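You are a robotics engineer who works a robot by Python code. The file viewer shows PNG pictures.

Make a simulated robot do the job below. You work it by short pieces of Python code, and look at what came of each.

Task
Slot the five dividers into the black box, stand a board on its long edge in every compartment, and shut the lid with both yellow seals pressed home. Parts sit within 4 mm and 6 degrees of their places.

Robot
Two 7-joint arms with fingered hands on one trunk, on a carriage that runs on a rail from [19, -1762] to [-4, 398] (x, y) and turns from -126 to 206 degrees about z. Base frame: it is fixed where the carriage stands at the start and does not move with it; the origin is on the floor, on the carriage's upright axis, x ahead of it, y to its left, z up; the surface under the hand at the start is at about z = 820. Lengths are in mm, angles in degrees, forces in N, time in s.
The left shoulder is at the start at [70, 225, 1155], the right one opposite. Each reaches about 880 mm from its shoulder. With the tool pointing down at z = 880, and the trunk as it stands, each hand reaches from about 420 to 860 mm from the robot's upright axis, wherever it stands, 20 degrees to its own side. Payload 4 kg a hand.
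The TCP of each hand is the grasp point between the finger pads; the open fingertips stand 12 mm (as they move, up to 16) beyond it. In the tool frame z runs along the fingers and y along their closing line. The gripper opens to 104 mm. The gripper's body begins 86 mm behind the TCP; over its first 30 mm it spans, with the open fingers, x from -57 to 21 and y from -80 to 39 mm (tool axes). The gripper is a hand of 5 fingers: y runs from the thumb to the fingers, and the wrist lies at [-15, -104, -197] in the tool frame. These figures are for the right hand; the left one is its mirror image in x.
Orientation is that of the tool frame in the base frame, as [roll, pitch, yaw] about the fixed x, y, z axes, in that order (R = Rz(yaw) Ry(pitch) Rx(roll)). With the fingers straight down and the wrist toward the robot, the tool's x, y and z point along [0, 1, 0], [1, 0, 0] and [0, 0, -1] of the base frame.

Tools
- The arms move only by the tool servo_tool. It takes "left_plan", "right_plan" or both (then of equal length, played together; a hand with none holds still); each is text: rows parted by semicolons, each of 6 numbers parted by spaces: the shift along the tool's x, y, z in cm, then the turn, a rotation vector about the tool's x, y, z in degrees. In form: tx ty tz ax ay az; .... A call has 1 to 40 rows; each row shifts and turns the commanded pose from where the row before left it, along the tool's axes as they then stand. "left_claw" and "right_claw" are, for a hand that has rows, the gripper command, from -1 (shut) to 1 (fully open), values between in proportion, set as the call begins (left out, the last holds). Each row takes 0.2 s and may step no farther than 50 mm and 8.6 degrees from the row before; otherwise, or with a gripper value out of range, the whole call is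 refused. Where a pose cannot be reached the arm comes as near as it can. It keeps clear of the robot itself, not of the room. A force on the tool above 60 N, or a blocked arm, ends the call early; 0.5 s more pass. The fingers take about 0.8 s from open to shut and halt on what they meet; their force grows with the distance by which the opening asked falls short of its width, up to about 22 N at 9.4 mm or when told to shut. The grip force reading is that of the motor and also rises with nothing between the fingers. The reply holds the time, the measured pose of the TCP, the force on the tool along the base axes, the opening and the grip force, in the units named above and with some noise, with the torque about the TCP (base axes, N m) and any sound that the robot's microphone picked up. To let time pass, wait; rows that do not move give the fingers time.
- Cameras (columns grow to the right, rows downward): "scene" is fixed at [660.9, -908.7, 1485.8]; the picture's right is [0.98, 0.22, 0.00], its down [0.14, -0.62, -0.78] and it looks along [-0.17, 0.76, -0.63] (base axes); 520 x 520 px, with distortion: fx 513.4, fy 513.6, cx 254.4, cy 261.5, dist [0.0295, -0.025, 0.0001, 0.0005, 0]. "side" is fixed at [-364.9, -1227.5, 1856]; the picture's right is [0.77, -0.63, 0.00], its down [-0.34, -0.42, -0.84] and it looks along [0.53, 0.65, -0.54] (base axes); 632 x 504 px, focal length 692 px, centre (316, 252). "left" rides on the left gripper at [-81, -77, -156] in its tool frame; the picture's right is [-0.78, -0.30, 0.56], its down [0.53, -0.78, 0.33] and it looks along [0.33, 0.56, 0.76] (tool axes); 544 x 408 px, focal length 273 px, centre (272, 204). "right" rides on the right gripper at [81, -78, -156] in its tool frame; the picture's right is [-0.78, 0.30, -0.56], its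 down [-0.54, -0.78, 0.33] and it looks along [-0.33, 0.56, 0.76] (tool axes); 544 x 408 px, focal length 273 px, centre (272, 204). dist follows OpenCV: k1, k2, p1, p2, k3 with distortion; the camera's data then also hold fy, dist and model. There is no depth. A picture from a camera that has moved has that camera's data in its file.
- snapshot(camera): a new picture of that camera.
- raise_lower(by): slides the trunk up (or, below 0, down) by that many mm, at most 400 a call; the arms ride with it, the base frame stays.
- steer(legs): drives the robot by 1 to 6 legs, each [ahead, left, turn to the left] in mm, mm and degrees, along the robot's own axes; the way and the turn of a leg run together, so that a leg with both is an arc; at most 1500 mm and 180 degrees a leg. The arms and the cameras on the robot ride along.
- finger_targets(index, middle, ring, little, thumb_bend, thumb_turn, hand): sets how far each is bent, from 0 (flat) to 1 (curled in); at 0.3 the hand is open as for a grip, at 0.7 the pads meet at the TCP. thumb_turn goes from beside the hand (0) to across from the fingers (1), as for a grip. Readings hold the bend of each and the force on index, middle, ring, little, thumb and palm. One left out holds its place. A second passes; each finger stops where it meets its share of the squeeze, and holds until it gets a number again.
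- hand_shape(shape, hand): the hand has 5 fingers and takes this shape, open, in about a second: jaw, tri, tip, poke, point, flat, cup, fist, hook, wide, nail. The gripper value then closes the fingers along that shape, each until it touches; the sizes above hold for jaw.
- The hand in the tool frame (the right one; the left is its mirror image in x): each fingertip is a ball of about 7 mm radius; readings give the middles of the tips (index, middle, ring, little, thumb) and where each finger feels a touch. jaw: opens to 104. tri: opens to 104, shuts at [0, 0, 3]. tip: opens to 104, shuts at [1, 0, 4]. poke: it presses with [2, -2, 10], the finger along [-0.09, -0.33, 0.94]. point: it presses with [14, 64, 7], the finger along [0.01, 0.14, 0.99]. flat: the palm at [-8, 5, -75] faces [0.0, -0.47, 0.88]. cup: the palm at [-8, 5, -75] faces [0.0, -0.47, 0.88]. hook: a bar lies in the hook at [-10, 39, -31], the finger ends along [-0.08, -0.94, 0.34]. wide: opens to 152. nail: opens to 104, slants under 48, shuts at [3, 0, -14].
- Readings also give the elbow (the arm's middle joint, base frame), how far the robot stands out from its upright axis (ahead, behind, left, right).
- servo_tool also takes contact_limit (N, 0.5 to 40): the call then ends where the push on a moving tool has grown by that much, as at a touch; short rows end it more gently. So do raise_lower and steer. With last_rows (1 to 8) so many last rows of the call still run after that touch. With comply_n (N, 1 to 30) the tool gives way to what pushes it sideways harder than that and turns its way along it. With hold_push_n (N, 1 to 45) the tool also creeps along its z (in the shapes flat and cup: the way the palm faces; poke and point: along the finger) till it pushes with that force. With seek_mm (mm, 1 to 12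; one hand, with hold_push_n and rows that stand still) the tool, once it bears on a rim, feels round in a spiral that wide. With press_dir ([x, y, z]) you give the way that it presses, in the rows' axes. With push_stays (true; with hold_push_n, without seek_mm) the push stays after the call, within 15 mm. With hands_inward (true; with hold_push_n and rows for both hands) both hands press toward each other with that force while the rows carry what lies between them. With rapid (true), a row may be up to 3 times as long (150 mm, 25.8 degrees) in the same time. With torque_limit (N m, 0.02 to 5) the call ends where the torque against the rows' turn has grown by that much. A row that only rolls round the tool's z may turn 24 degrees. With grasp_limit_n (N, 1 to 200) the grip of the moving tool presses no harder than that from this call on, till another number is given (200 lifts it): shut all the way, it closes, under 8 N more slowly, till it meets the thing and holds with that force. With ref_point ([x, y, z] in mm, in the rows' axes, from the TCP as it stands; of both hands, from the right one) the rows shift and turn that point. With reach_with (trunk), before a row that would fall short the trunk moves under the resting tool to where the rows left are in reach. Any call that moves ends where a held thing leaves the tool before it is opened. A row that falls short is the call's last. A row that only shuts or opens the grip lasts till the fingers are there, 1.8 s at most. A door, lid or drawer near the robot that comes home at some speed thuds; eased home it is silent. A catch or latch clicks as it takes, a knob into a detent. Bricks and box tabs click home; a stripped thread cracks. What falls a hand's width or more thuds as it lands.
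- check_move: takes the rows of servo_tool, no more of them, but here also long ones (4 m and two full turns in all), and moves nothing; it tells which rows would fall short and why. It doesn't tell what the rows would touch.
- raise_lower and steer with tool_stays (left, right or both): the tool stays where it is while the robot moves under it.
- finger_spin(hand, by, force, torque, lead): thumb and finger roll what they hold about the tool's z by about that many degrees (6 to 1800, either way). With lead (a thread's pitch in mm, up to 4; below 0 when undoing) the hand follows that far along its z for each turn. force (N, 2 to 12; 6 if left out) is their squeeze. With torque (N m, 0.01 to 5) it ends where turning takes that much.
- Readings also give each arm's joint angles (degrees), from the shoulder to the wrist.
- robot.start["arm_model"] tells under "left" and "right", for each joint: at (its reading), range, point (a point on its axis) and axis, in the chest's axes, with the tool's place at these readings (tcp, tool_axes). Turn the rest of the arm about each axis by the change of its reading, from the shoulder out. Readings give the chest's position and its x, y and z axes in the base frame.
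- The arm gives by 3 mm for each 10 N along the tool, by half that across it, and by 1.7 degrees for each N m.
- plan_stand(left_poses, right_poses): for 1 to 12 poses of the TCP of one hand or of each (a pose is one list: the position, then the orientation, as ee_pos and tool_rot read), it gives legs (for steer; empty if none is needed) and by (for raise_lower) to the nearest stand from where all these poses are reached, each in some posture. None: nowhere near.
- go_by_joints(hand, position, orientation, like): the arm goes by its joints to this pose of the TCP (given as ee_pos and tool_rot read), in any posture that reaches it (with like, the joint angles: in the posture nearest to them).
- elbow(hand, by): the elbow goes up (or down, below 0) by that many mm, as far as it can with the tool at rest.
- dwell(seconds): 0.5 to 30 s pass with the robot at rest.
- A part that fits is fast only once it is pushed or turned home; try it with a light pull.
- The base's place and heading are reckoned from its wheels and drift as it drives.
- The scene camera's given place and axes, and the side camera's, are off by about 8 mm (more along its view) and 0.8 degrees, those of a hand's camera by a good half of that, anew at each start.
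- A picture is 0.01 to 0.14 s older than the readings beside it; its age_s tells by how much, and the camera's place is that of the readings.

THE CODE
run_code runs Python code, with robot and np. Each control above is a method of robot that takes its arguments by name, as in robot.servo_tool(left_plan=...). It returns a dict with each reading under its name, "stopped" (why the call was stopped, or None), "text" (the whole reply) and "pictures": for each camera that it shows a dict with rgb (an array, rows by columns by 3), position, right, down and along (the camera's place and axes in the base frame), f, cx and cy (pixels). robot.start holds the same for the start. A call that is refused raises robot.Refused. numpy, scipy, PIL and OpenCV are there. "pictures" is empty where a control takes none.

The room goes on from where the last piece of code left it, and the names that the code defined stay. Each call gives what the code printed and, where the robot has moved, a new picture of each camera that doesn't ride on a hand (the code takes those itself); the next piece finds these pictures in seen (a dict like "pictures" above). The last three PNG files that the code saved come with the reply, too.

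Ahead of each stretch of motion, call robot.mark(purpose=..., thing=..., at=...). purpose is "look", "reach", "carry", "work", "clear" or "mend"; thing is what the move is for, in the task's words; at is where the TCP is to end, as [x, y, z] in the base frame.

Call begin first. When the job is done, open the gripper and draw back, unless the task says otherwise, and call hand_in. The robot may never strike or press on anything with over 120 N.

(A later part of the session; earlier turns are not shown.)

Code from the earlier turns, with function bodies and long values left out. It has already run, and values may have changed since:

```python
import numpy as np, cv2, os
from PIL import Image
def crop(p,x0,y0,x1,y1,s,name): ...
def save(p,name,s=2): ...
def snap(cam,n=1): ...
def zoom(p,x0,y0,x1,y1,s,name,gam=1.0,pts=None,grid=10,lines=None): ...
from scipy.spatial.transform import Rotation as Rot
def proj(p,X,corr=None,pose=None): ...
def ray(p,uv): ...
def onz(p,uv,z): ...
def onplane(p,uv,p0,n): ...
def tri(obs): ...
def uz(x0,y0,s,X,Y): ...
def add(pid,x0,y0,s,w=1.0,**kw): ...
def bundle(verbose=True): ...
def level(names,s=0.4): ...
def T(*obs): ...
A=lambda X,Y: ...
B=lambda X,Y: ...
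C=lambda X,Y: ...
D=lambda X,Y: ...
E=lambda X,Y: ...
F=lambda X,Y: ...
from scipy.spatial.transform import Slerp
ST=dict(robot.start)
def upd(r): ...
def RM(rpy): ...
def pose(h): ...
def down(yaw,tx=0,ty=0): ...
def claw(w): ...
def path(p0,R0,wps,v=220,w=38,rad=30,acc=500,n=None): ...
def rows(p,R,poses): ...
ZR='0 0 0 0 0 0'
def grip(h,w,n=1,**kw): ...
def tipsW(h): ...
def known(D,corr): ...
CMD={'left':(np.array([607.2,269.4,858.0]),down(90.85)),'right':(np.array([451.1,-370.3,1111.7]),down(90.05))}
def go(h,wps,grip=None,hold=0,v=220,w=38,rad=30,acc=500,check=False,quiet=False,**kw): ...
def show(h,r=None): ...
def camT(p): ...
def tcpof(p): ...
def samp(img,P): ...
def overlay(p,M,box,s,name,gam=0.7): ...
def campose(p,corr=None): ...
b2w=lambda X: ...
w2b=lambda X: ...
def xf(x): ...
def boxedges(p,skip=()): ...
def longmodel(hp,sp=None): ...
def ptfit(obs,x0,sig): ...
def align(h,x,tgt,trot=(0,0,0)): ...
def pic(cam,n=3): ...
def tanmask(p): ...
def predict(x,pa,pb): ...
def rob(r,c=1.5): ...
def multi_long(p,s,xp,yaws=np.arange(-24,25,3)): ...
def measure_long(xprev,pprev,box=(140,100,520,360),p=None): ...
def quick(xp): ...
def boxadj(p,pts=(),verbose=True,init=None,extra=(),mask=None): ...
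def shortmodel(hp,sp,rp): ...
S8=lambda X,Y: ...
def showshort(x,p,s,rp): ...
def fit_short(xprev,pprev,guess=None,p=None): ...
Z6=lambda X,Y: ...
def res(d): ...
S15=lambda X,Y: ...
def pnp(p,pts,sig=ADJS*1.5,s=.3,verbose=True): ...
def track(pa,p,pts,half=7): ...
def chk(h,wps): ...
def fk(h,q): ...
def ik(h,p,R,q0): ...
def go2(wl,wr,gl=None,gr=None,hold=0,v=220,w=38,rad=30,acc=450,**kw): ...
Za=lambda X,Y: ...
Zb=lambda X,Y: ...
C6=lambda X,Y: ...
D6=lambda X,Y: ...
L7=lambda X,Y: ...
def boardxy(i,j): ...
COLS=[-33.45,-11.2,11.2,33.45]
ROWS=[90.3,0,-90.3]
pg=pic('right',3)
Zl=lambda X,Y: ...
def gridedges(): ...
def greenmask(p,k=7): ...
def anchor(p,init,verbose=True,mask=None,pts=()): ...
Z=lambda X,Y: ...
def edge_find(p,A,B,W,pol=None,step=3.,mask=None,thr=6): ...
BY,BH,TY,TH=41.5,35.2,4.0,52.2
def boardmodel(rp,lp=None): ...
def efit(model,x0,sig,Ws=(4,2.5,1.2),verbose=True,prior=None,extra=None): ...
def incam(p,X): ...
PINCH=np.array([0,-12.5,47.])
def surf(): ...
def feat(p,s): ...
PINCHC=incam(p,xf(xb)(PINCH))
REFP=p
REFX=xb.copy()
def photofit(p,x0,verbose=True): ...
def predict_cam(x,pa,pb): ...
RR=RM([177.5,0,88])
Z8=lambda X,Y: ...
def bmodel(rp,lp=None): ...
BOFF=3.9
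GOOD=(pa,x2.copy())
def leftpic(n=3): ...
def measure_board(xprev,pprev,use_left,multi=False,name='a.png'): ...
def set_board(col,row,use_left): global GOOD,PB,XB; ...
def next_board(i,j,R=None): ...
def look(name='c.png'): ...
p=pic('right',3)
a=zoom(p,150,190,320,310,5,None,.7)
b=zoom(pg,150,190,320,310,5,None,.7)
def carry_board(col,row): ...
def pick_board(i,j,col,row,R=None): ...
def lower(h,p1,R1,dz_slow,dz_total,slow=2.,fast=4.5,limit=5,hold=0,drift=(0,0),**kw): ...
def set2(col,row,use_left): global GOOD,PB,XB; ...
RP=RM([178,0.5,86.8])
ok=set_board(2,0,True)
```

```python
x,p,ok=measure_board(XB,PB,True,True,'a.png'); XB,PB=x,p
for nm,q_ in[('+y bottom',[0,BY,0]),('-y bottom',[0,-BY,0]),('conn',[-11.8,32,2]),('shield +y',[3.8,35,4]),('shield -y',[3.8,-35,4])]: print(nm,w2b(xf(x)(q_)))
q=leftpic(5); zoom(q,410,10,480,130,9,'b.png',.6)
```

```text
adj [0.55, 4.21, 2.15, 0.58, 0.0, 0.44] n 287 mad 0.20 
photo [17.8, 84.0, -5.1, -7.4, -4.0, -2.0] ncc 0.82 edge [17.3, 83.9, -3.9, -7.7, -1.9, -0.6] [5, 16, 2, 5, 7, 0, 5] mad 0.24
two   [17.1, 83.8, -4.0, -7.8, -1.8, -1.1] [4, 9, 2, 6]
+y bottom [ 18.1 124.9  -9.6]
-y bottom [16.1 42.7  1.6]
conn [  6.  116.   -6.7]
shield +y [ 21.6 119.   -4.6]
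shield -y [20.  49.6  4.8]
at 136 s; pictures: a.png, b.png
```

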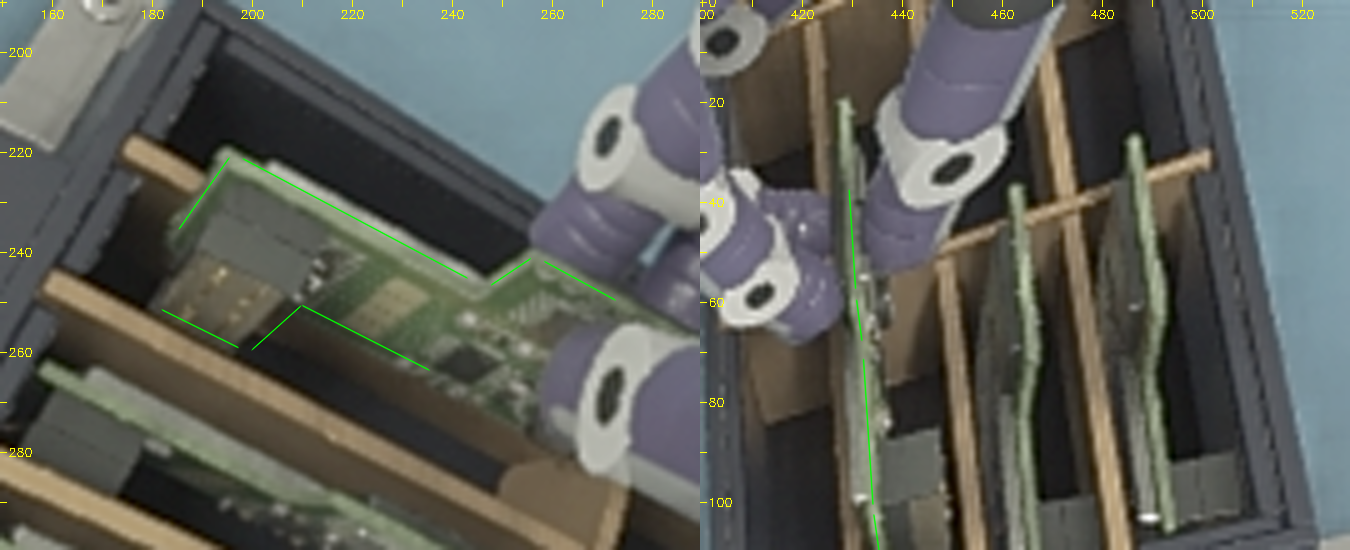

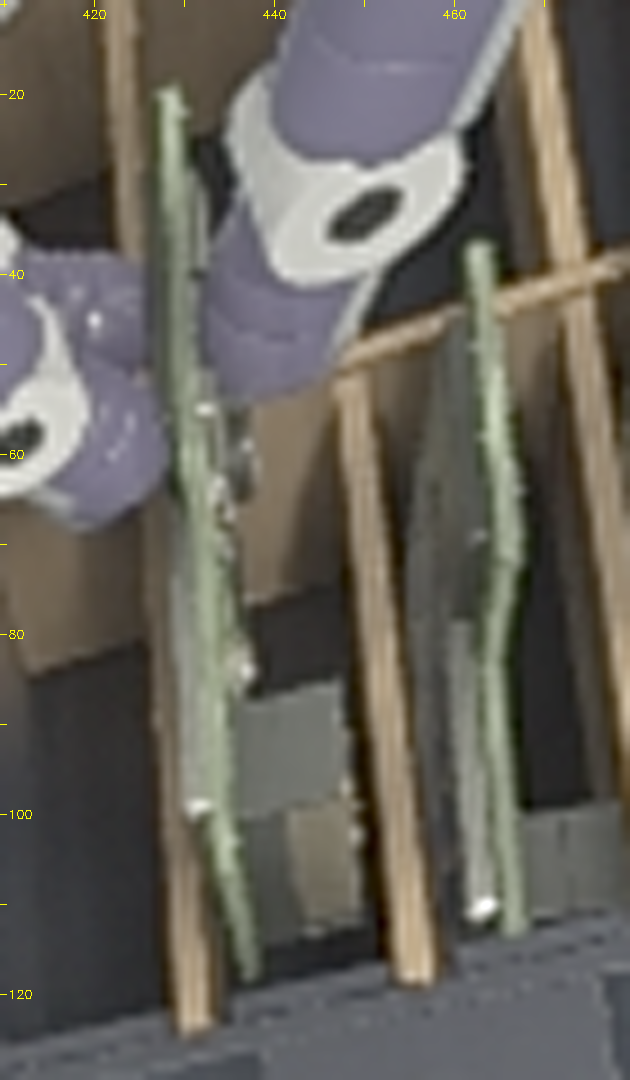

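```python
robot.mark(purpose='mend',thing='third board',at=list(b2w([15,80,49])))
c,R=CMD['right']
tp,tR=align('right',XB,[14.8,91.5,1.2],(-3,0,-.5)); print(tp-c)
go('right',[(c+[0,0,3.5],None),(tp+[0,0,1.5],tR)],v=18,w=7,acc=120,hold=1,rad=1.5)
x,p,ok=measure_board(XB,PB,True,True,'a.png'); XB,PB=x,p
for nm,q_ in[('+y bottom',[0,BY,0]),('-y bottom',[0,-42.5,0]),('conn',[-11.8,32,2]),('shield +y',[3.8,35,4]),('shield -y',[3.8,-35,4])]: print(nm,w2b(xf(x)(q_)))
```

```text
[-0.8  3.7  4.6]
right t 137.0 pos [556.0, -13.9, 911.8] rot [-179.2, -3.1, 90.7] F [-0.1, 0.3, 0.0] T [0.01, -0.02, 0.03] w 0.0 ff [4.5, 5.5, 0.0, 0.0, 10.1, 0.1] stop None
adj [0.76, 4.33, 2.35, 0.56, -0.14, 0.54] n 268 mad 0.18 
photo [14.3, 92.3, 1.6, -0.7, -0.4, -1.0] ncc 0.87 edge [12.2, 92.1, 2.3, -0.7, 3.2, -0.9] [7, 16, 1, 5, 6, 1, 5] mad 0.23
two   [12.0, 92.0, 2.4, -1.0, 3.2, -1.4] [6, 9, 3, 6]
+y bottom [ 13.  133.5   1.6]
-y bottom [11.  49.5  3.1]
conn [  1.1 124.3   4.4]
shield +y [ 16.9 127.    5.5]
shield -y [15.2 57.   6.8]
at 137 s; pictures: scene, side, a.png
```

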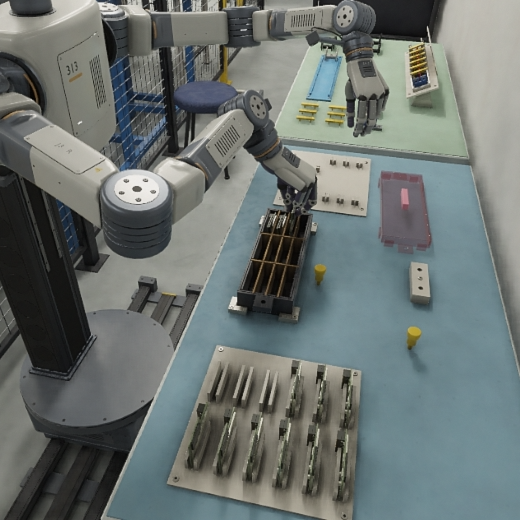

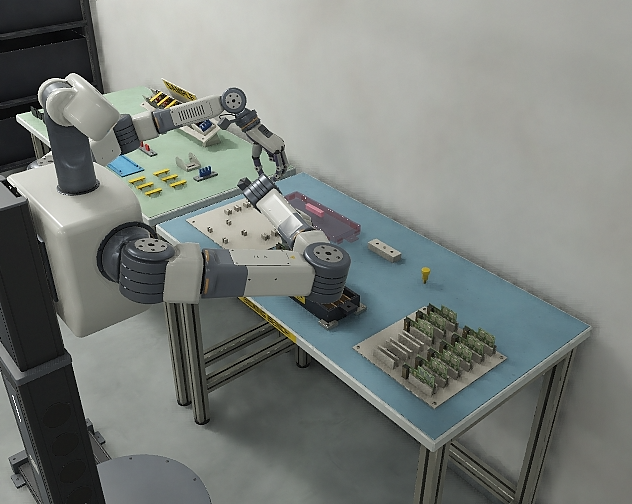

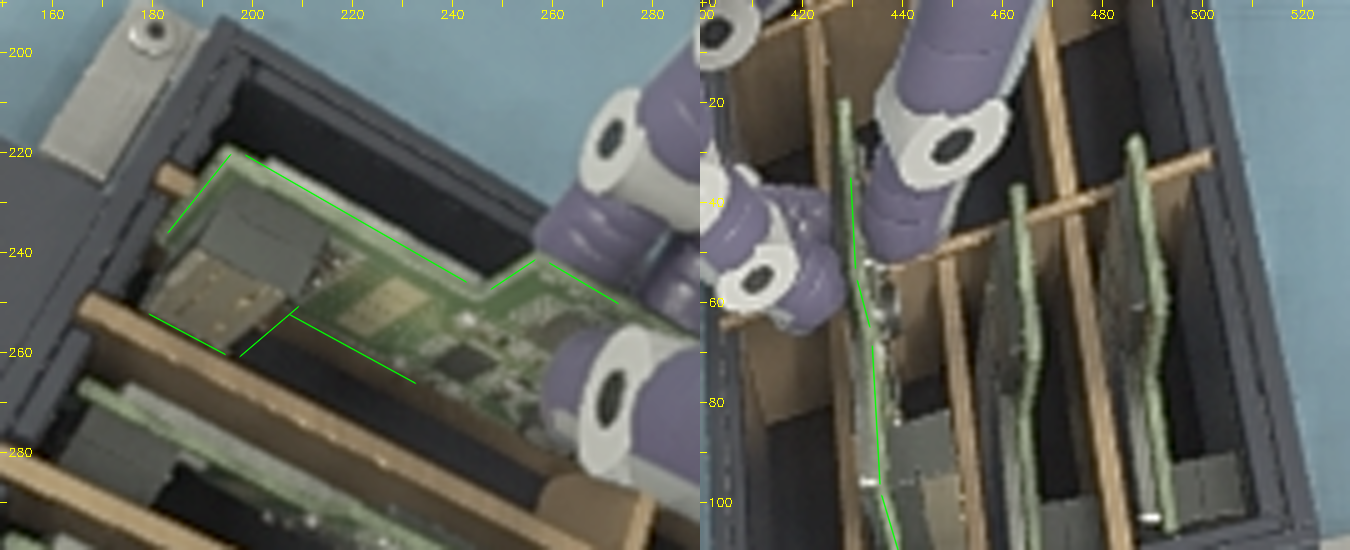

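```python
def entry_pose(col,row,zb=0): return [COLS[col]+BOFF-.8,ROWS[row]+2.0,4.6+zb],(3,0,-2)
def insert(x,col,row,zb=0,limit=3.5,start=0):
    tg=COLS[col]+BOFF; y=ROWS[row]
    keys=[(2.4,-.8,2.0,3,-2),(.4,-.8,2.0,3,-2),(-1.4,-.8,.6,3,-2),(-3.2,-.8,-.3,3,-2),(-5.5,-.8,-.3,2.5,-1.8),(-9,-.8,0,1.8,-1.4),(-13.5,-.8,.3,1,-1),(-18,-.9,.5,.3,-.7),(-22.5,-1,.5,0,-.5),(-27,-1.1,.5,0,-.5),(-31.5,-1.2,.5,0,-.5),(-34.5,-1.2,.5,0,-.5),(-36.3,-1.2,.5,0,-.5)]
    ps=[align('right',x,[tg+dx,y+dy,z+zb],(pt,0,yw)) for z,dx,dy,pt,yw in keys[start:]]
    zmin=875.3-(ST['right_ee_pos'][2]-CMD['right'][0][2])
    ps=[(np.r_[a[:2],max(a[2],zmin)],b) for a,b in ps]
    while len(ps)>2 and ps[-2][0][2]-ps[-1][0][2]<.3: ps.pop()
    r=upd(robot.servo_tool(right_plan='; '.join(rows(*CMD['right'],ps)),contact_limit=limit))
    CMD['right']=ps[-1] if r['stopped'] is None else pose('right'); show('right',r)
    return r['stopped'] is None
def errs(x,col,row):
    g=lambda q:w2b(xf(x)(q)); tg=COLS[col]+BOFF
    return np.r_[g([0,32,0])[0]-tg,g([0,-38,0])[0]-tg,g([0,-42.5,0])[1]-(ROWS[row]-43.6)],min(g([0,BY,0])[2],g([0,-42.5,0])[2])
def set2(col,row,use_left):
    global GOOD,XB,PB
    x,p=XB,PB; zb=0 if use_left else .7
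    for k in range(3):
        tp,tR=align('right',x,*entry_pose(col,row,zb+.6))
        go('right',[(tp,tR)],v=25,w=7,acc=120,hold=1,quiet=True)
        x,p,ok=measure_board(x,p,use_left,False,'b.png'); XB,PB=x,p; e,zmin=errs(x,col,row); print('err',e,'z',round(zmin,1))
        if not ok: print('CHECK 2'); return False
        if -1.8<e[0]<2.4 and -5.5<e[1]<1 and .8<e[2]<6.5: break
    else: print('CHECK 3'); return False
    GOOD=(p,x.copy())
    return insert(x,col,row,zb)
robot.mark(purpose='carry',thing='third board',at=list(b2w([15,78,12])))
ok=set2(2,0,True); print(ok); look()
```

```text
adj [1.02, 4.46, 1.1, 0.58, -0.2, 0.5] n 289 mad 0.18 
photo [16.0, 93.0, 5.4, 4.2, -2.8, -1.6] ncc 0.89 edge [14.3, 92.6, 5.9, 3.6, 0.0, -1.4] [6, 16, 2, 5, 6, 0, 5] mad 0.23
two   [14.0, 92.5, 6.6, 3.4, -0.1, -1.6] [6, 8, 3, 5]
err [-0.2 -2.1  3.4] z 4.1
right t 141.2 pos [555.6, -17.6, 875.0] rot [177.8, -4.2, 91.3] F [0.5, 0.5, 1.0] T [-0.01, -0.01, -0.01] w 0.0 ff [4.6, 7.4, 0.0, 0.0, 11.0, 0.1] stop None
True
at 141 s; pictures: scene, side, b.png, c.png
```

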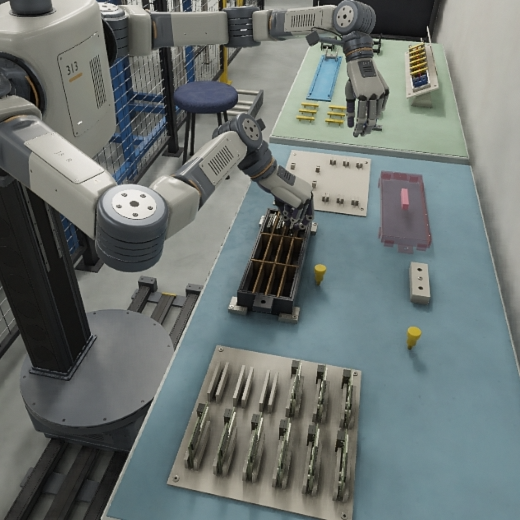

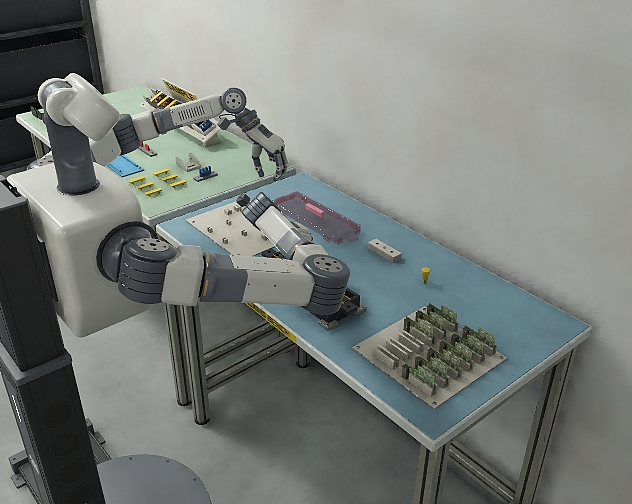

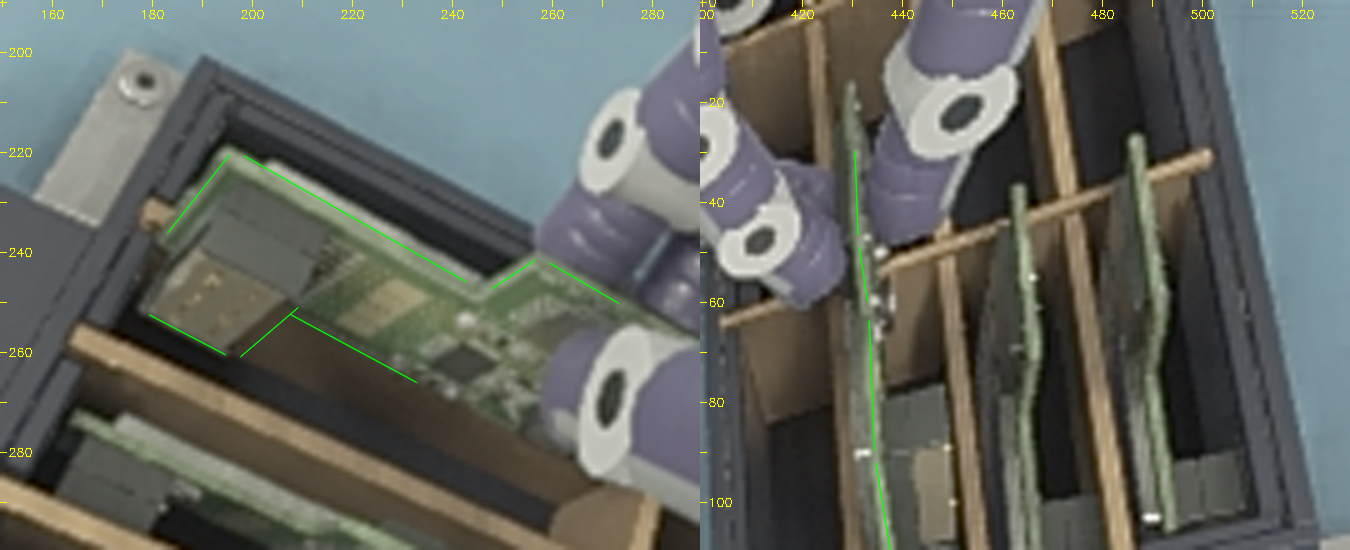

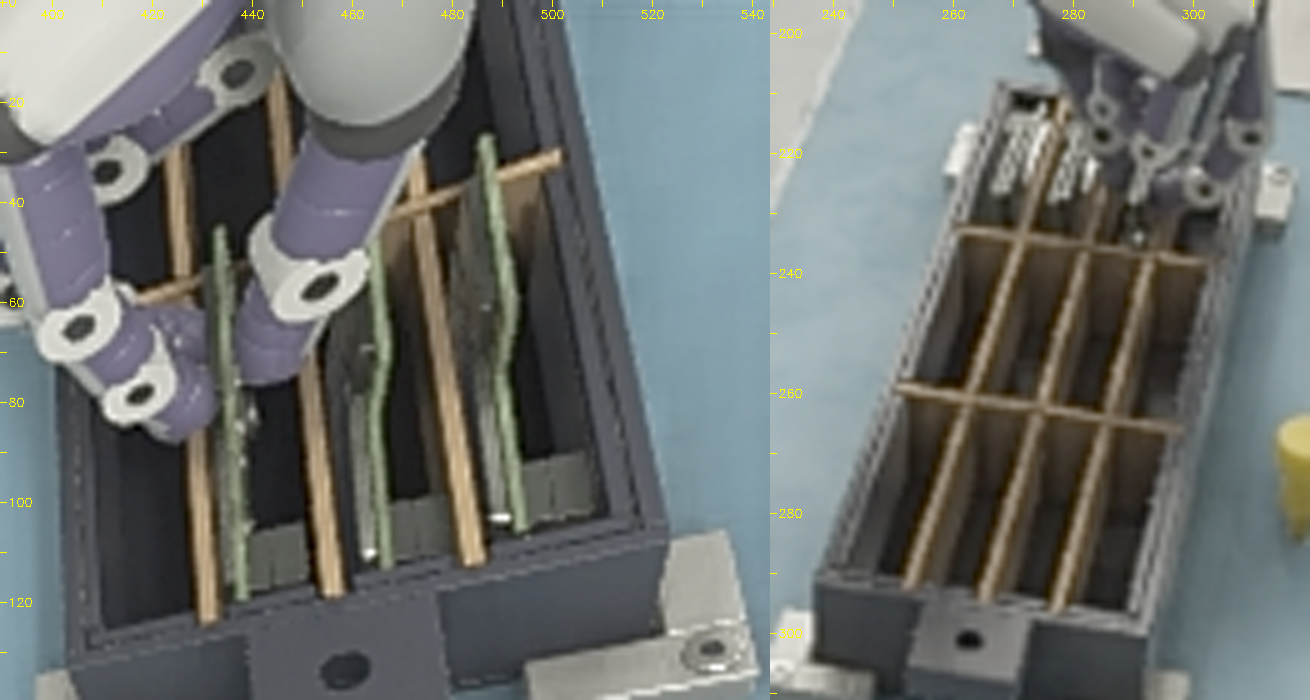

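```python
def measure_board(xprev,pprev,use_left,multi=False,name='a.png',adj0=None):
    p=pic('right',3); mad=anchor(p,pprev['adj'] if adj0 is None else adj0)
    xp=predict_cam(xprev,pprev,p); best=photofit(p,xp,False)
    if multi and best[1]<.86 or best[1]<.7:
        for dy in(-5,5):
            for dr in(-4,4):
                a=xp[3:]+[0,dr,dy]; x_=np.r_[w2b(xf(xp)(PINCH))-Rot.from_euler('xyz',a,degrees=True).apply(PINCH),a]
                c=photofit(p,x_,False)
                if c[1]>best[1]: best=c
    ex=lambda x:(incam(p,xf(x)(PINCH))-PINCHC)/1.5
    x=efit(bmodel(p),best[0],[3]*6,Ws=(2.5,2.2,1.6),verbose=False,extra=ex); n1=[len(r) for r in efit.res]; m1=np.median(np.abs(np.concatenate(efit.res)))
    print('photo',np.round(best[0],1).tolist(),'ncc %.2f'%best[1],'edge',np.round(x,1).tolist(),n1,'mad %.2f'%m1); q=None
    if use_left:
        q=leftpic(); x2=efit(bmodel(p,q),x,[2]*6,Ws=(2.5,2,1.6),verbose=False,extra=ex); print('two  ',np.round(x2,1).tolist(),[len(r) for r in efit.res[7:]]); x=x2
    M=bmodel(p,q)(x); a=overlay(p,M,(150,190,290,300),5,None)
    if q is not None: a=np.hstack([a,overlay(q,M,(400,0,530,110),5,None)])
    Image.fromarray(a).save(name)
    ok=best[1]>.7 and m1<.45 and sum(n1)>30 and mad<.35
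    return x,p,ok
def set_board(col,row,use_left):
    global GOOD,XB,PB
    x,p,ok=measure_board(REFX,REFP,use_left,True,'a.png',adj0=GOOD[0]['adj']); XB,PB=x,p
    if not ok: print('CHECK 1'); return False
    return set2(col,row,use_left)
def carry_board(col,row):
    t=b2w([COLS[col]+BOFF,ROWS[row]-12.5,12]); robot.mark(purpose='carry',thing='board',at=list(t))
    c,_=CMD['right']; t=t+[0,0.5,0]
    go('right',[([c[0],c[1],939],None),(np.r_[t[:2],939],RP),(np.r_[t[:2],923],None)],rad=22,v=220,acc=380,hold=1)
RP=RM([178,-2.5,86.8])
next_board(3,0)
pick_board(3,0,3,0)
ok=set_board(3,0,True); print(ok); look()
```

```text
open [0.1, 0.0, 0.0, 0.0, 1.2, 0.0] [1.0, 1.3, 1.0]
right t 145.8 pos [625.3, -419.9, 894.0] rot [177.2, -0.2, 88.2] F [-0.3, 0.0, -0.6] T [0.0, 0.03, 0.01] w 10.3 ff [0.0, 0.1, 0.1, 0.0, 0.0, 0.1] stop None
at [-0.8 -0.8  0. ] [0.1, 0.0, 0.1, 0.0, 0.0, 0.0]
right t 148.2 pos [625.3, -418.8, 873.6] rot [177.3, -0.3, 88.4] F [1.8, 0.7, 0.2] T [0.01, -0.03, 0.01] w 3.9 ff [4.5, 4.1, 0.1, 0.0, 7.8, 0.0] stop None
gap 15.95
right t 151.4 pos [574.5, -17.4, 921.9] rot [177.9, -2.7, 87.1] F [-0.1, -0.1, -0.6] T [-0.04, -0.03, 0.0] w 3.2 ff [4.4, 4.2, 0.0, 0.0, 8.8, 0.1] stop None
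adj [0.43, 3.6, 1.34, 0.61, -0.04, 0.5] n 321 mad 0.13 
photo [32.3, 91.8, 12.7, 1.6, 0.8, -1.6] ncc 0.88 edge [31.5, 91.4, 13.1, -0.0, 0.4, -2.6] [6, 15, 2, 4, 7, 3, 5] mad 0.23
two   [32.5, 90.7, 11.5, -1.2, 0.9, -1.6] [6, 9, 3, 5]
adj [1.79, 4.87, 0.7, 0.64, -0.12, 0.56] n 334 mad 0.17 
photo [37.9, 92.0, 6.5, 4.7, -1.6, -2.3] ncc 0.85 edge [36.0, 92.4, 8.0, 3.6, -0.8, -2.4] [6, 16, 3, 4, 9, 1, 5] mad 0.32
two   [36.9, 91.8, 5.8, 2.4, -0.0, -2.2] [6, 8, 3, 5]
err [ 0.8 -1.9  2.7] z 4.1
right t 155.4 pos [576.1, -19.5, 876.5] rot [177.3, -4.3, 88.1] F [0.1, 0.5, -0.9] T [-0.01, -0.01, -0.02] w 2.5 ff [4.8, 3.8, 0.0, 0.0, 8.7, 0.1] stop None
True
at 155 s; pictures: scene, side, a.png, b.png, c.png
```

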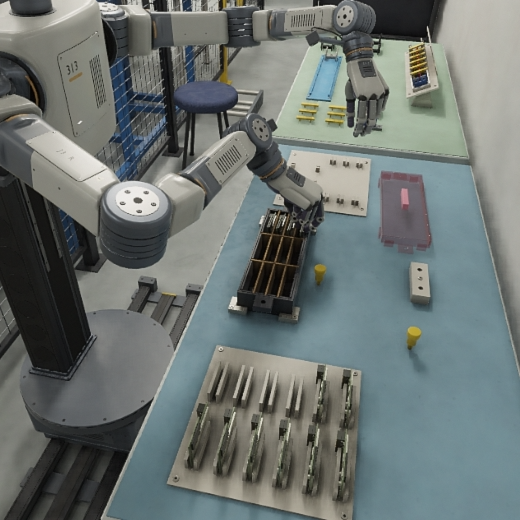

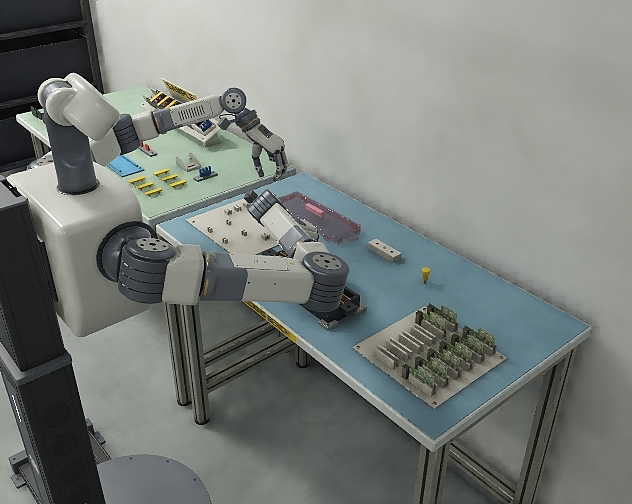

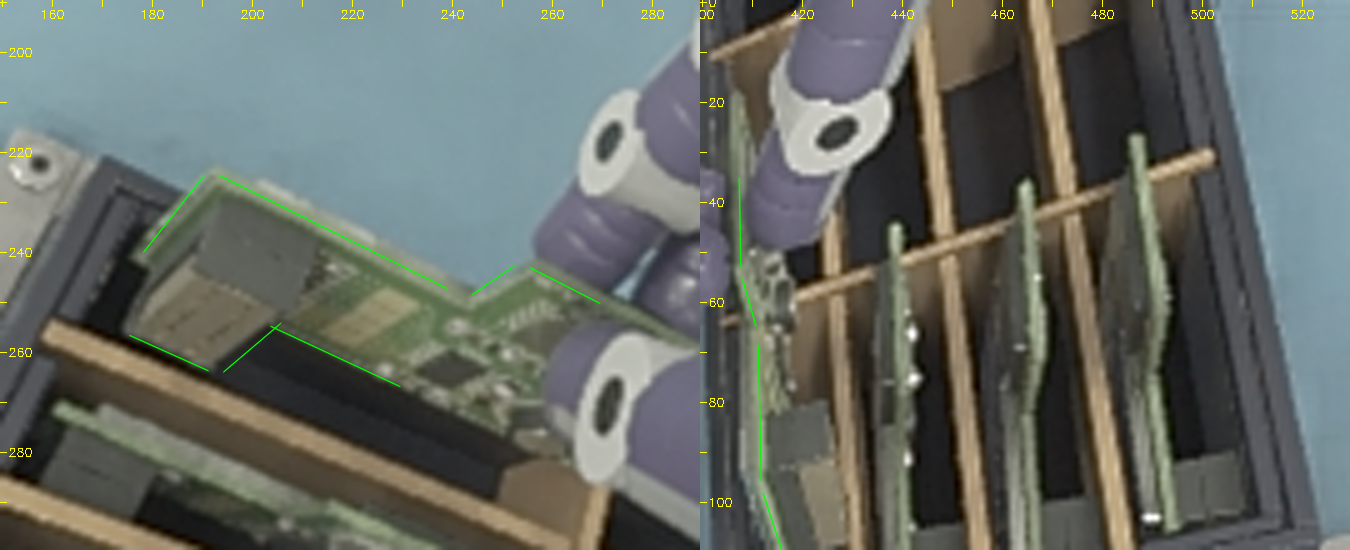

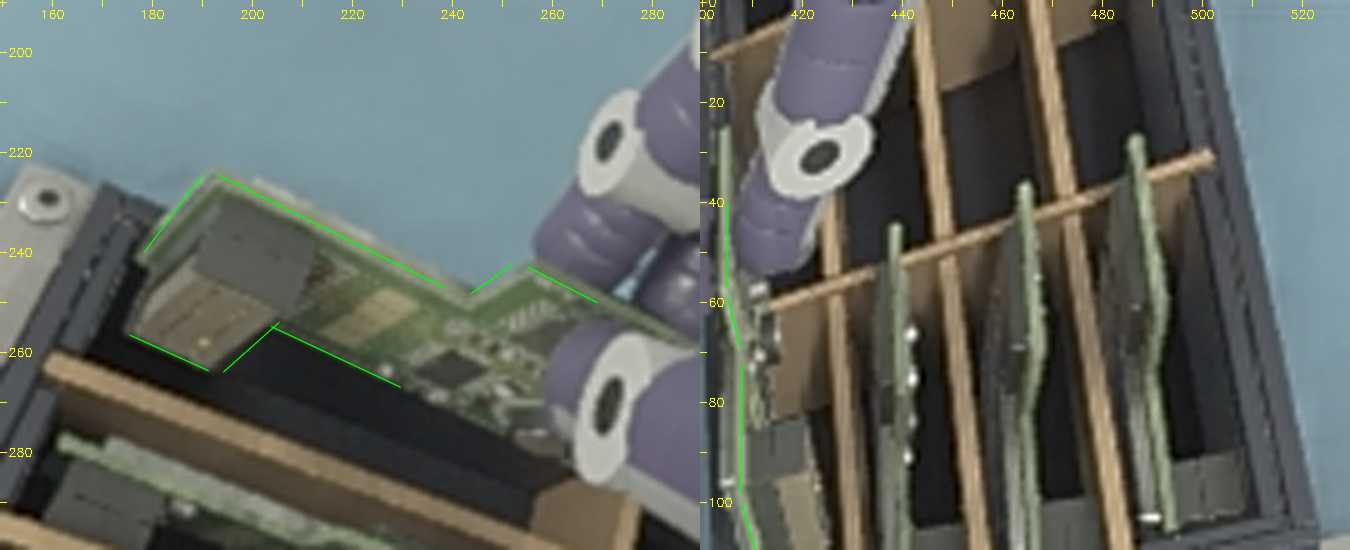

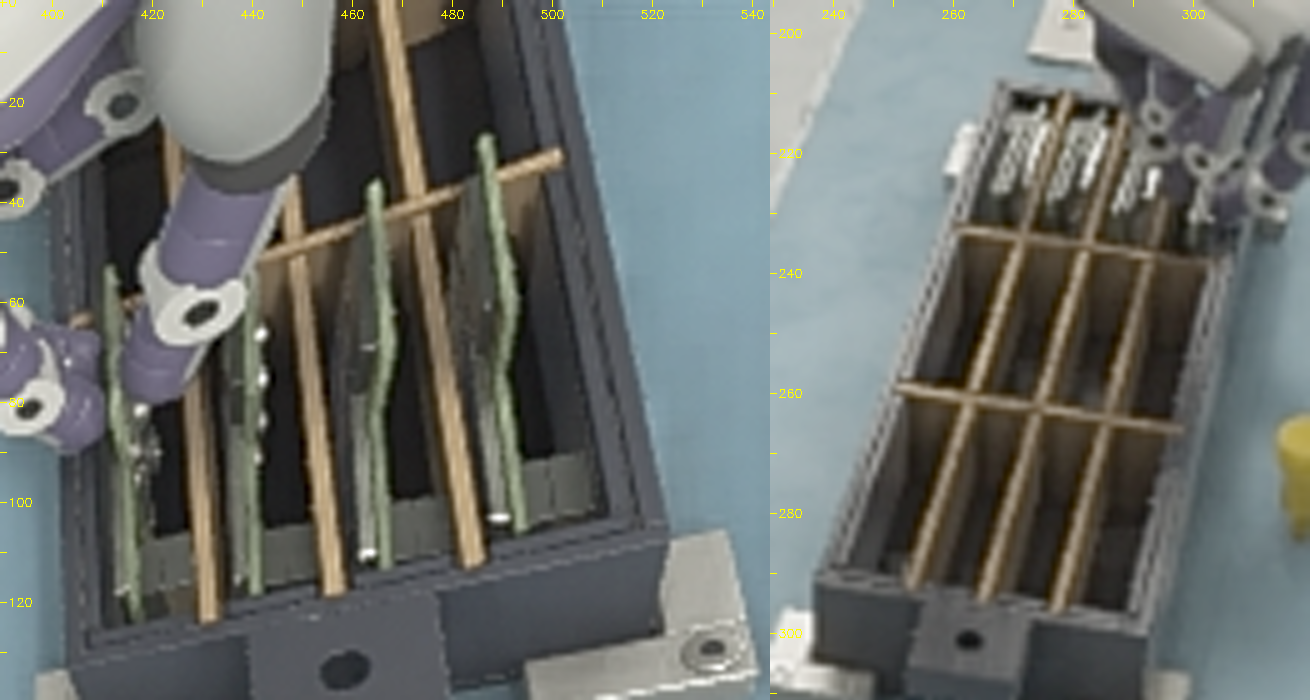

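```python
def next_board(i,j,R=None):
    R=RR if R is None else R
    c,_=CMD['right']; robot.mark(purpose='clear',thing='board',at=list(c+[0,0,45]))
    upd(robot.servo_tool(right_plan=ZR,right_claw=claw(9.2))); f=np.array(ST['right_fingertips']); print('open',ST['right_finger forces'],ST['right_contact_force'],'gap',(f[0,1]+f[1,1])/2-f[4,1])
    assert max(ST['right_finger forces'][:2])<1.0
    robot.mark(purpose='reach',thing='next board',at=list(np.r_[boardxy(i,j),873]))
    go('right',[(c+[0,0,45],None),(np.r_[boardxy(i,j),922],R),(np.r_[boardxy(i,j),895],None)],rad=30,v=230,acc=420)
next_board(4,0)
pick_board(4,0,0,1)
ok=set_board(0,1,False); print(ok); look()
```

```text
open [0.0, 0.0, 0.0, 0.1, 0.0, 0.0] [0.9, 0.9, -0.4] gap 23.7
right t 159.8 pos [664.2, -419.0, 894.8] rot [177.4, -0.3, 88.4] F [0.1, -0.7, -0.5] T [0.0, -0.02, -0.01] w 9.9 ff [0.0, 0.0, 0.0, 0.1, 0.0, 0.0] stop None
at [-0.1 -0.2  0.4] [0.1, 0.0, 0.1, 0.0, 0.0, 0.1]
right t 162.3 pos [667.6, -418.3, 873.7] rot [177.4, -0.1, 88.4] F [2.6, 0.8, 0.4] T [-0.03, -0.02, 0.01] w 2.9 ff [5.5, 5.1, 0.1, 0.0, 8.4, 0.1] stop None
gap 16.7
right t 165.4 pos [508.7, -110.2, 924.2] rot [178.1, -2.9, 87.0] F [0.1, -0.2, 0.0] T [0.01, 0.01, -0.01] w 1.7 ff [4.2, 4.6, 0.1, 0.0, 9.1, 0.1] stop None
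adj [-0.02, 5.02, 1.01, 0.42, 0.05, 0.43] n 286 mad 0.09 
photo [-32.4, 3.0, 14.0, 3.1, -3.4, -2.5] ncc 0.92 edge [-33.2, 1.8, 14.2, 1.4, -2.3, -3.3] [6, 17, 2, 4, 8, 1, 5] mad 0.24
adj [-1.02, 4.78, 2.07, 0.39, 0.14, 0.5] n 296 mad 0.09 
photo [-28.5, 3.8, 4.4, 4.3, -1.7, -1.3] ncc 0.92 edge [-29.4, 4.0, 4.5, 4.5, 0.0, -1.4] [6, 17, 2, 4, 8, 3, 5] mad 0.23
err [ 0.9 -0.8  5.2] z 1.2
right t 169.6 pos [512.2, -111.0, 876.7] rot [-179.9, 0.0, 89.1] F [-0.2, -1.4, -0.1] T [0.03, 0.02, 0.0] w 1.6 ff [3.9, 4.5, 0.0, 0.1, 8.4, 0.0] stop None
True
at 170 s; pictures: scene, side, a.png, b.png, c.png
```

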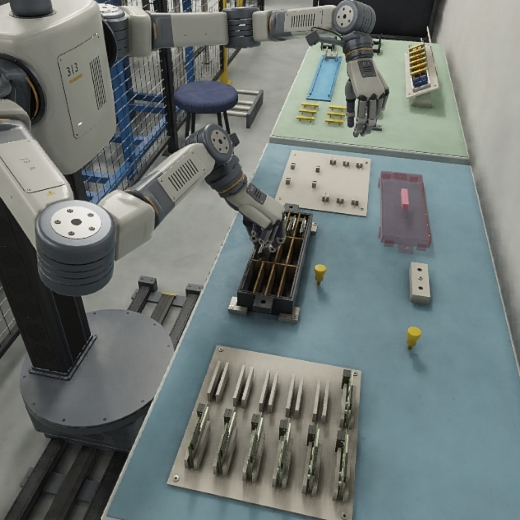

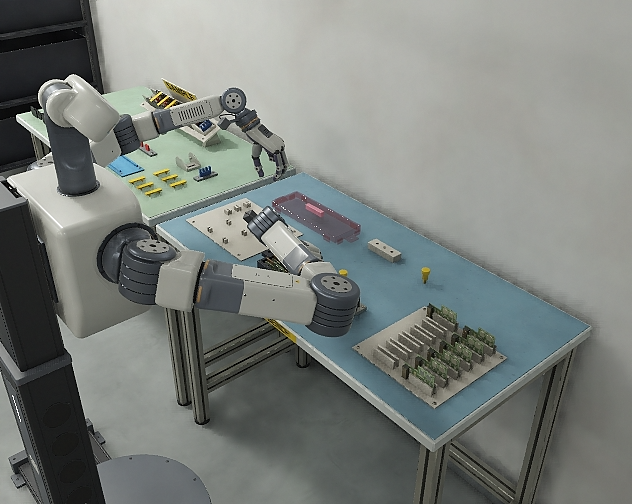

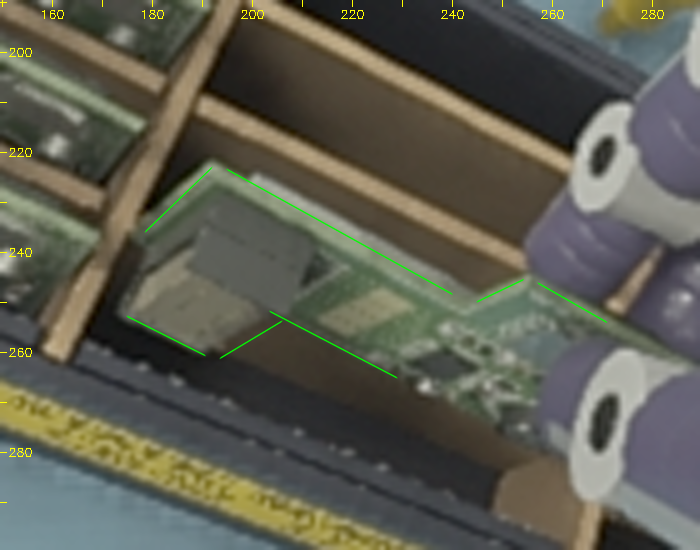

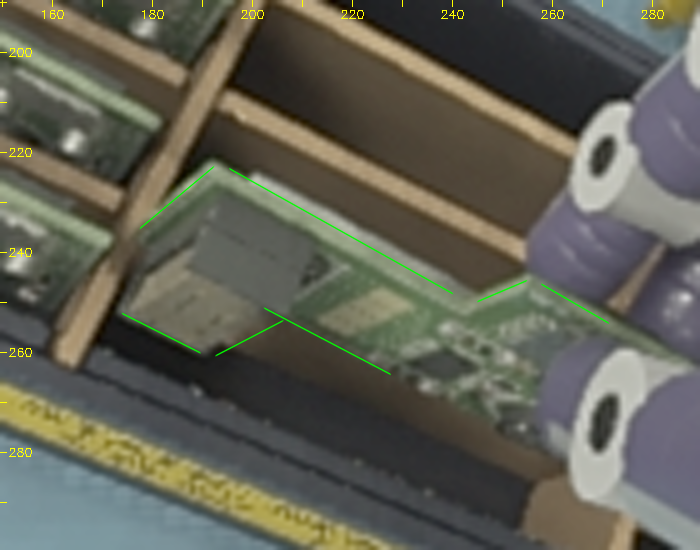

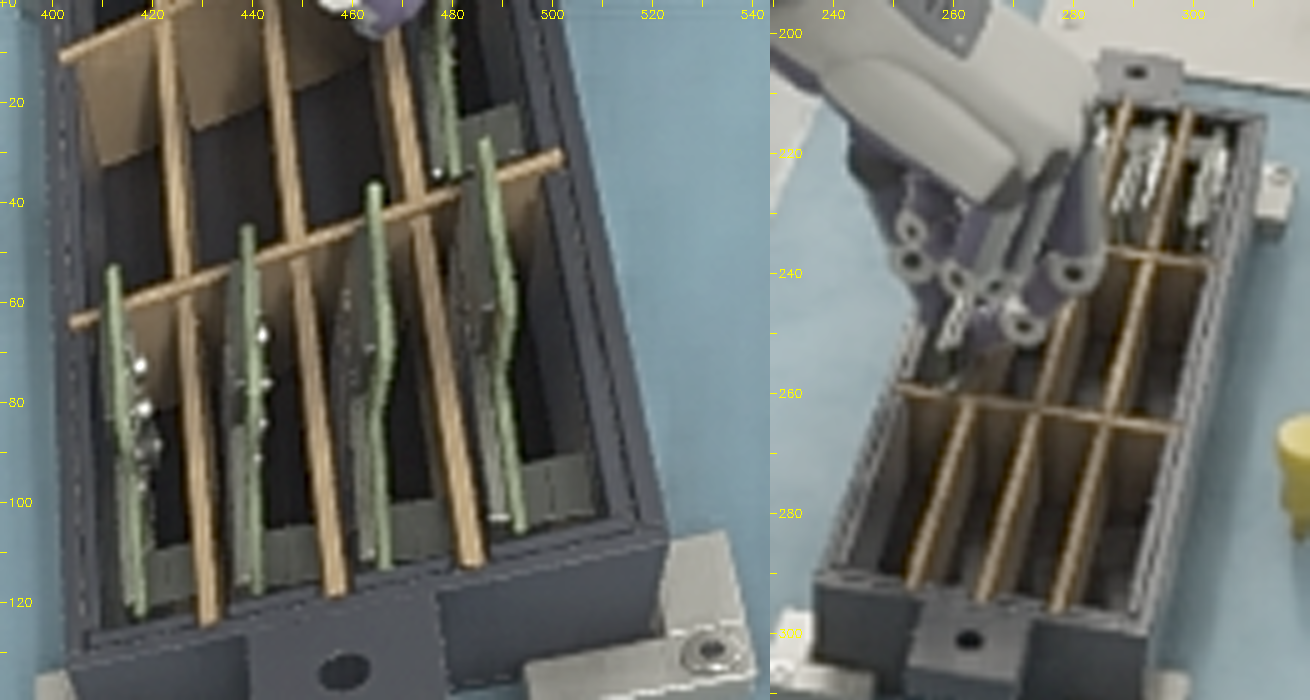

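```python
def boardxy(i,j): return np.array([506.5+40*i+1.1*j, -420.5+0.45*i-111.5*j])
def carry_board(col,row):
    t=b2w([COLS[col]+BOFF,ROWS[row]-12.5,12]); robot.mark(purpose='carry',thing='board',at=list(t))
    c,_=CMD['right']; t=t+[1.2,0.5,0]
    go('right',[([c[0],c[1],939],None),(np.r_[t[:2],939],RP),(np.r_[t[:2],922],None)],rad=22,v=220,acc=380,hold=1)
RP=RM([178.5,-2.5,87.3])
next_board(5,0)
pick_board(5,0,1,1)
ok=set_board(1,1,False); print(ok); look()
```

```text
open [0.0, 0.0, 0.1, 0.0, 0.1, 0.1] [-0.1, -1.1, 0.6] gap 25.05
right t 174.1 pos [705.5, -417.8, 895.1] rot [177.4, -0.2, 88.1] F [0.3, -0.7, -0.3] T [0.02, 0.01, -0.01] w 9.1 ff [0.0, 0.0, 0.1, 0.1, 0.1, 0.0] stop None
at [-0.9  0.4  0.2] [0.1, 0.0, 0.0, 0.0, 0.0, 0.1]
right t 176.8 pos [705.6, -418.0, 873.3] rot [177.4, -0.2, 88.1] F [0.4, 0.0, 0.1] T [0.04, 0.02, -0.01] w 4.1 ff [4.7, 3.8, 0.1, 0.0, 8.1, 0.0] stop None
gap 17.35
right t 179.8 pos [533.1, -109.3, 921.6] rot [178.3, -2.5, 87.6] F [0.4, 0.4, -1.1] T [-0.01, 0.0, 0.01] w 4.7 ff [4.7, 3.7, 0.1, 0.0, 8.4, 0.0] stop None
adj [-1.92, 4.31, 1.51, 0.34, 0.34, 0.44] n 343 mad 0.16 
photo [-7.9, 0.2, 11.8, 1.4, -1.7, -0.4] ncc 0.90 edge [-8.9, -0.4, 12.2, 0.7, -0.0, -0.4] [6, 17, 2, 5, 7, 0, 5] mad 0.18
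adj [-1.37, 4.32, 0.5, 0.42, 0.33, 0.41] n 328 mad 0.12 
photo [-6.5, 2.5, 6.2, 3.5, -1.8, -2.2] ncc 0.90 edge [-7.6, 1.7, 6.5, 2.4, 0.0, -2.3] [6, 17, 2, 3, 7, 1, 5] mad 0.19
err [ 1.  -1.8  2.9] z 4.7
right t 183.1 pos [532.2, -109.9, 902.8] rot [178.3, -4.1, 86.6] F [-0.5, -0.2, 0.4] T [-0.01, 0.01, -0.03] w 4.3 ff [4.6, 4.0, 0.0, 0.0, 8.5, 0.1] stop stopped in row 8 (right hand): the force on the tool changed by as much as was asked; the commanded pose now lies on the row's line, as far along as the tool got
   > stopped in row 8 (right hand): the force on the tool changed by as much as was asked; the commanded pose now lies on the row's line, as far along as the tool got
False
at 183 s; pictures: scene, side, a.png, b.png, c.png
```

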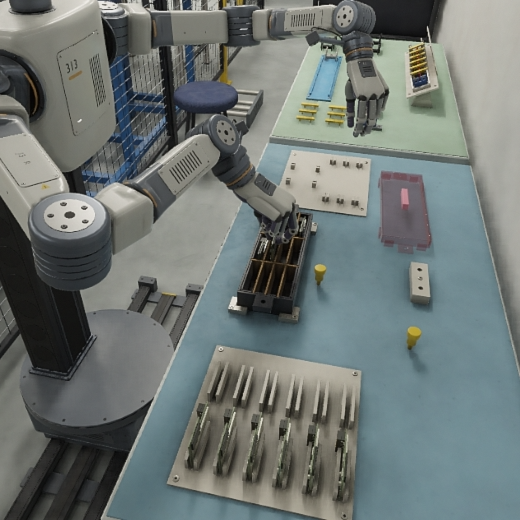

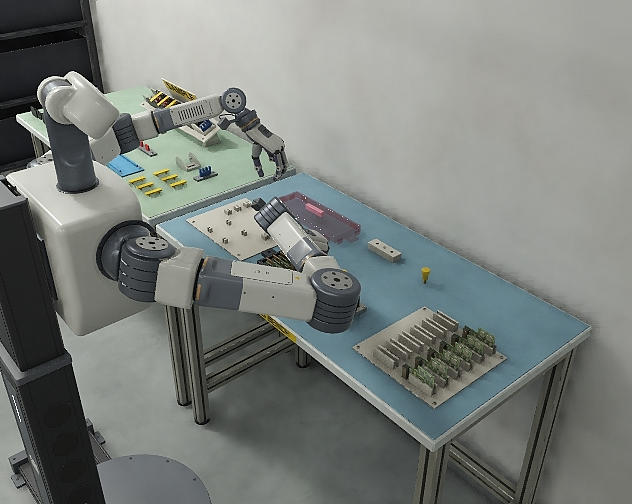

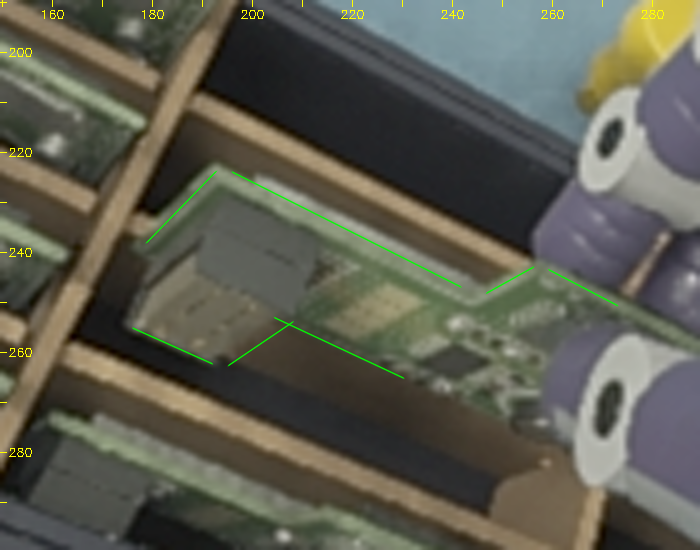

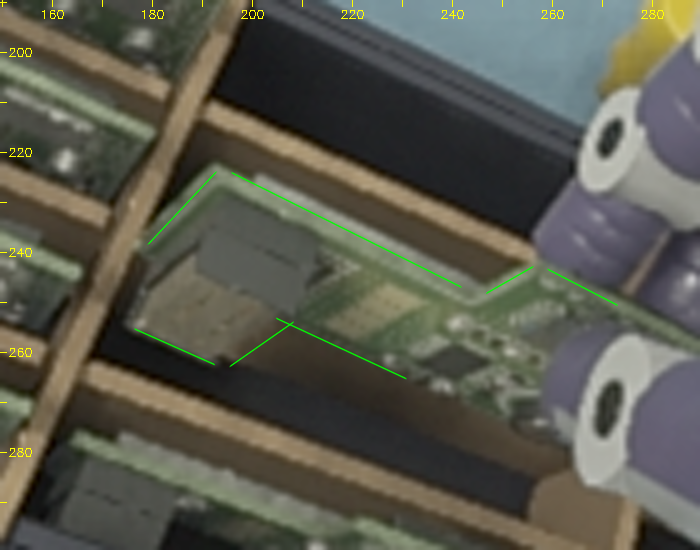

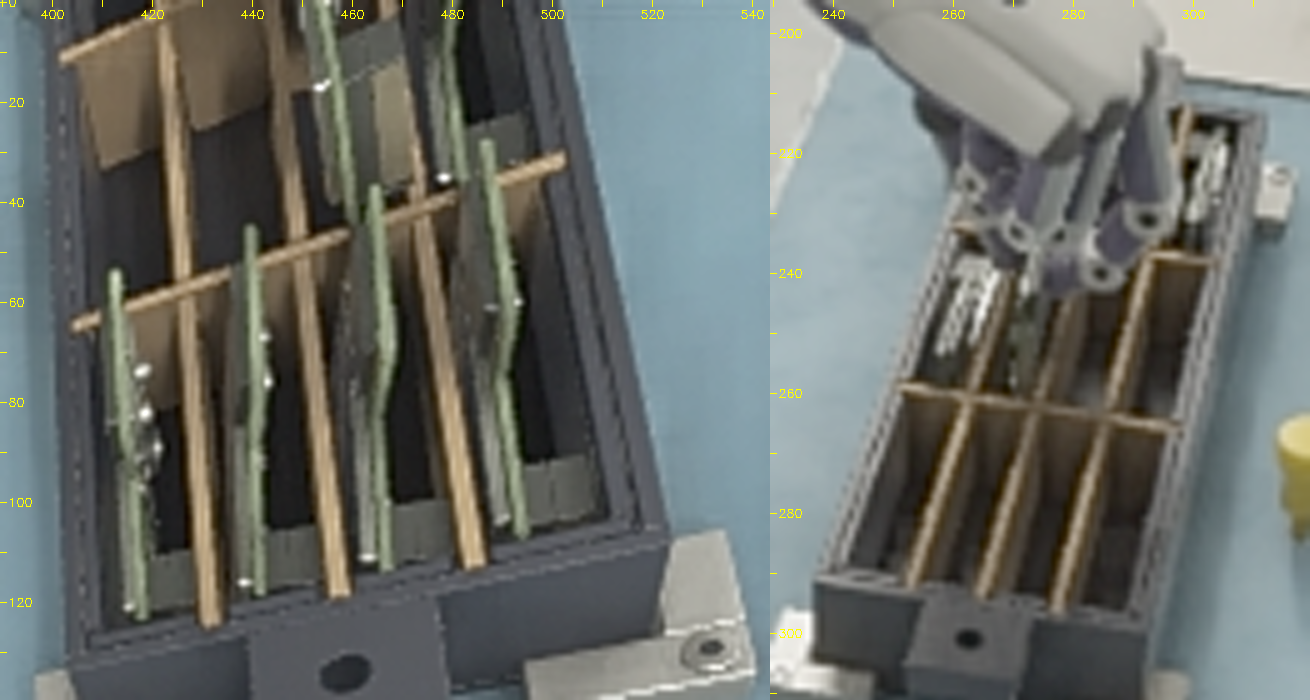

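```python
x,p,ok=measure_board(XB,PB,False,True,'a.png'); XB,PB=x,p
def rep(x):
    for nm,q_ in[('+y bottom',[0,BY,0]),('-y bottom',[0,-42.5,0]),('conn',[-11.8,32,2]),('shield +y',[3.8,35,4]),('shield -y',[3.8,-35,4])]: print(nm,w2b(xf(x)(q_)))
rep(x)
q=leftpic(5); zoom(q,430,0,500,70,11,'b.png',.6); zoom(p,160,210,240,280,11,'c.png',.6)
```

```text
adj [-0.13, 4.25, 2.11, 0.58, 0.01, 0.54] n 333 mad 0.14 
photo [-5.6, -1.7, -6.0, 1.4, -4.3, -1.5] ncc 0.87 edge [-5.5, -0.4, -5.9, 3.1, -4.5, -1.4] [5, 16, 2, 0, 4, 4, 3] mad 0.21
+y bottom [-4.7 41.  -3.7]
-y bottom [ -6.3 -42.8  -8.2]
conn [-16.8  31.7  -3.1]
shield +y [-1.3 34.2  0.3]
shield -y [ -2.7 -35.6  -3.5]
at 183 s; pictures: a.png, b.png, c.png
```

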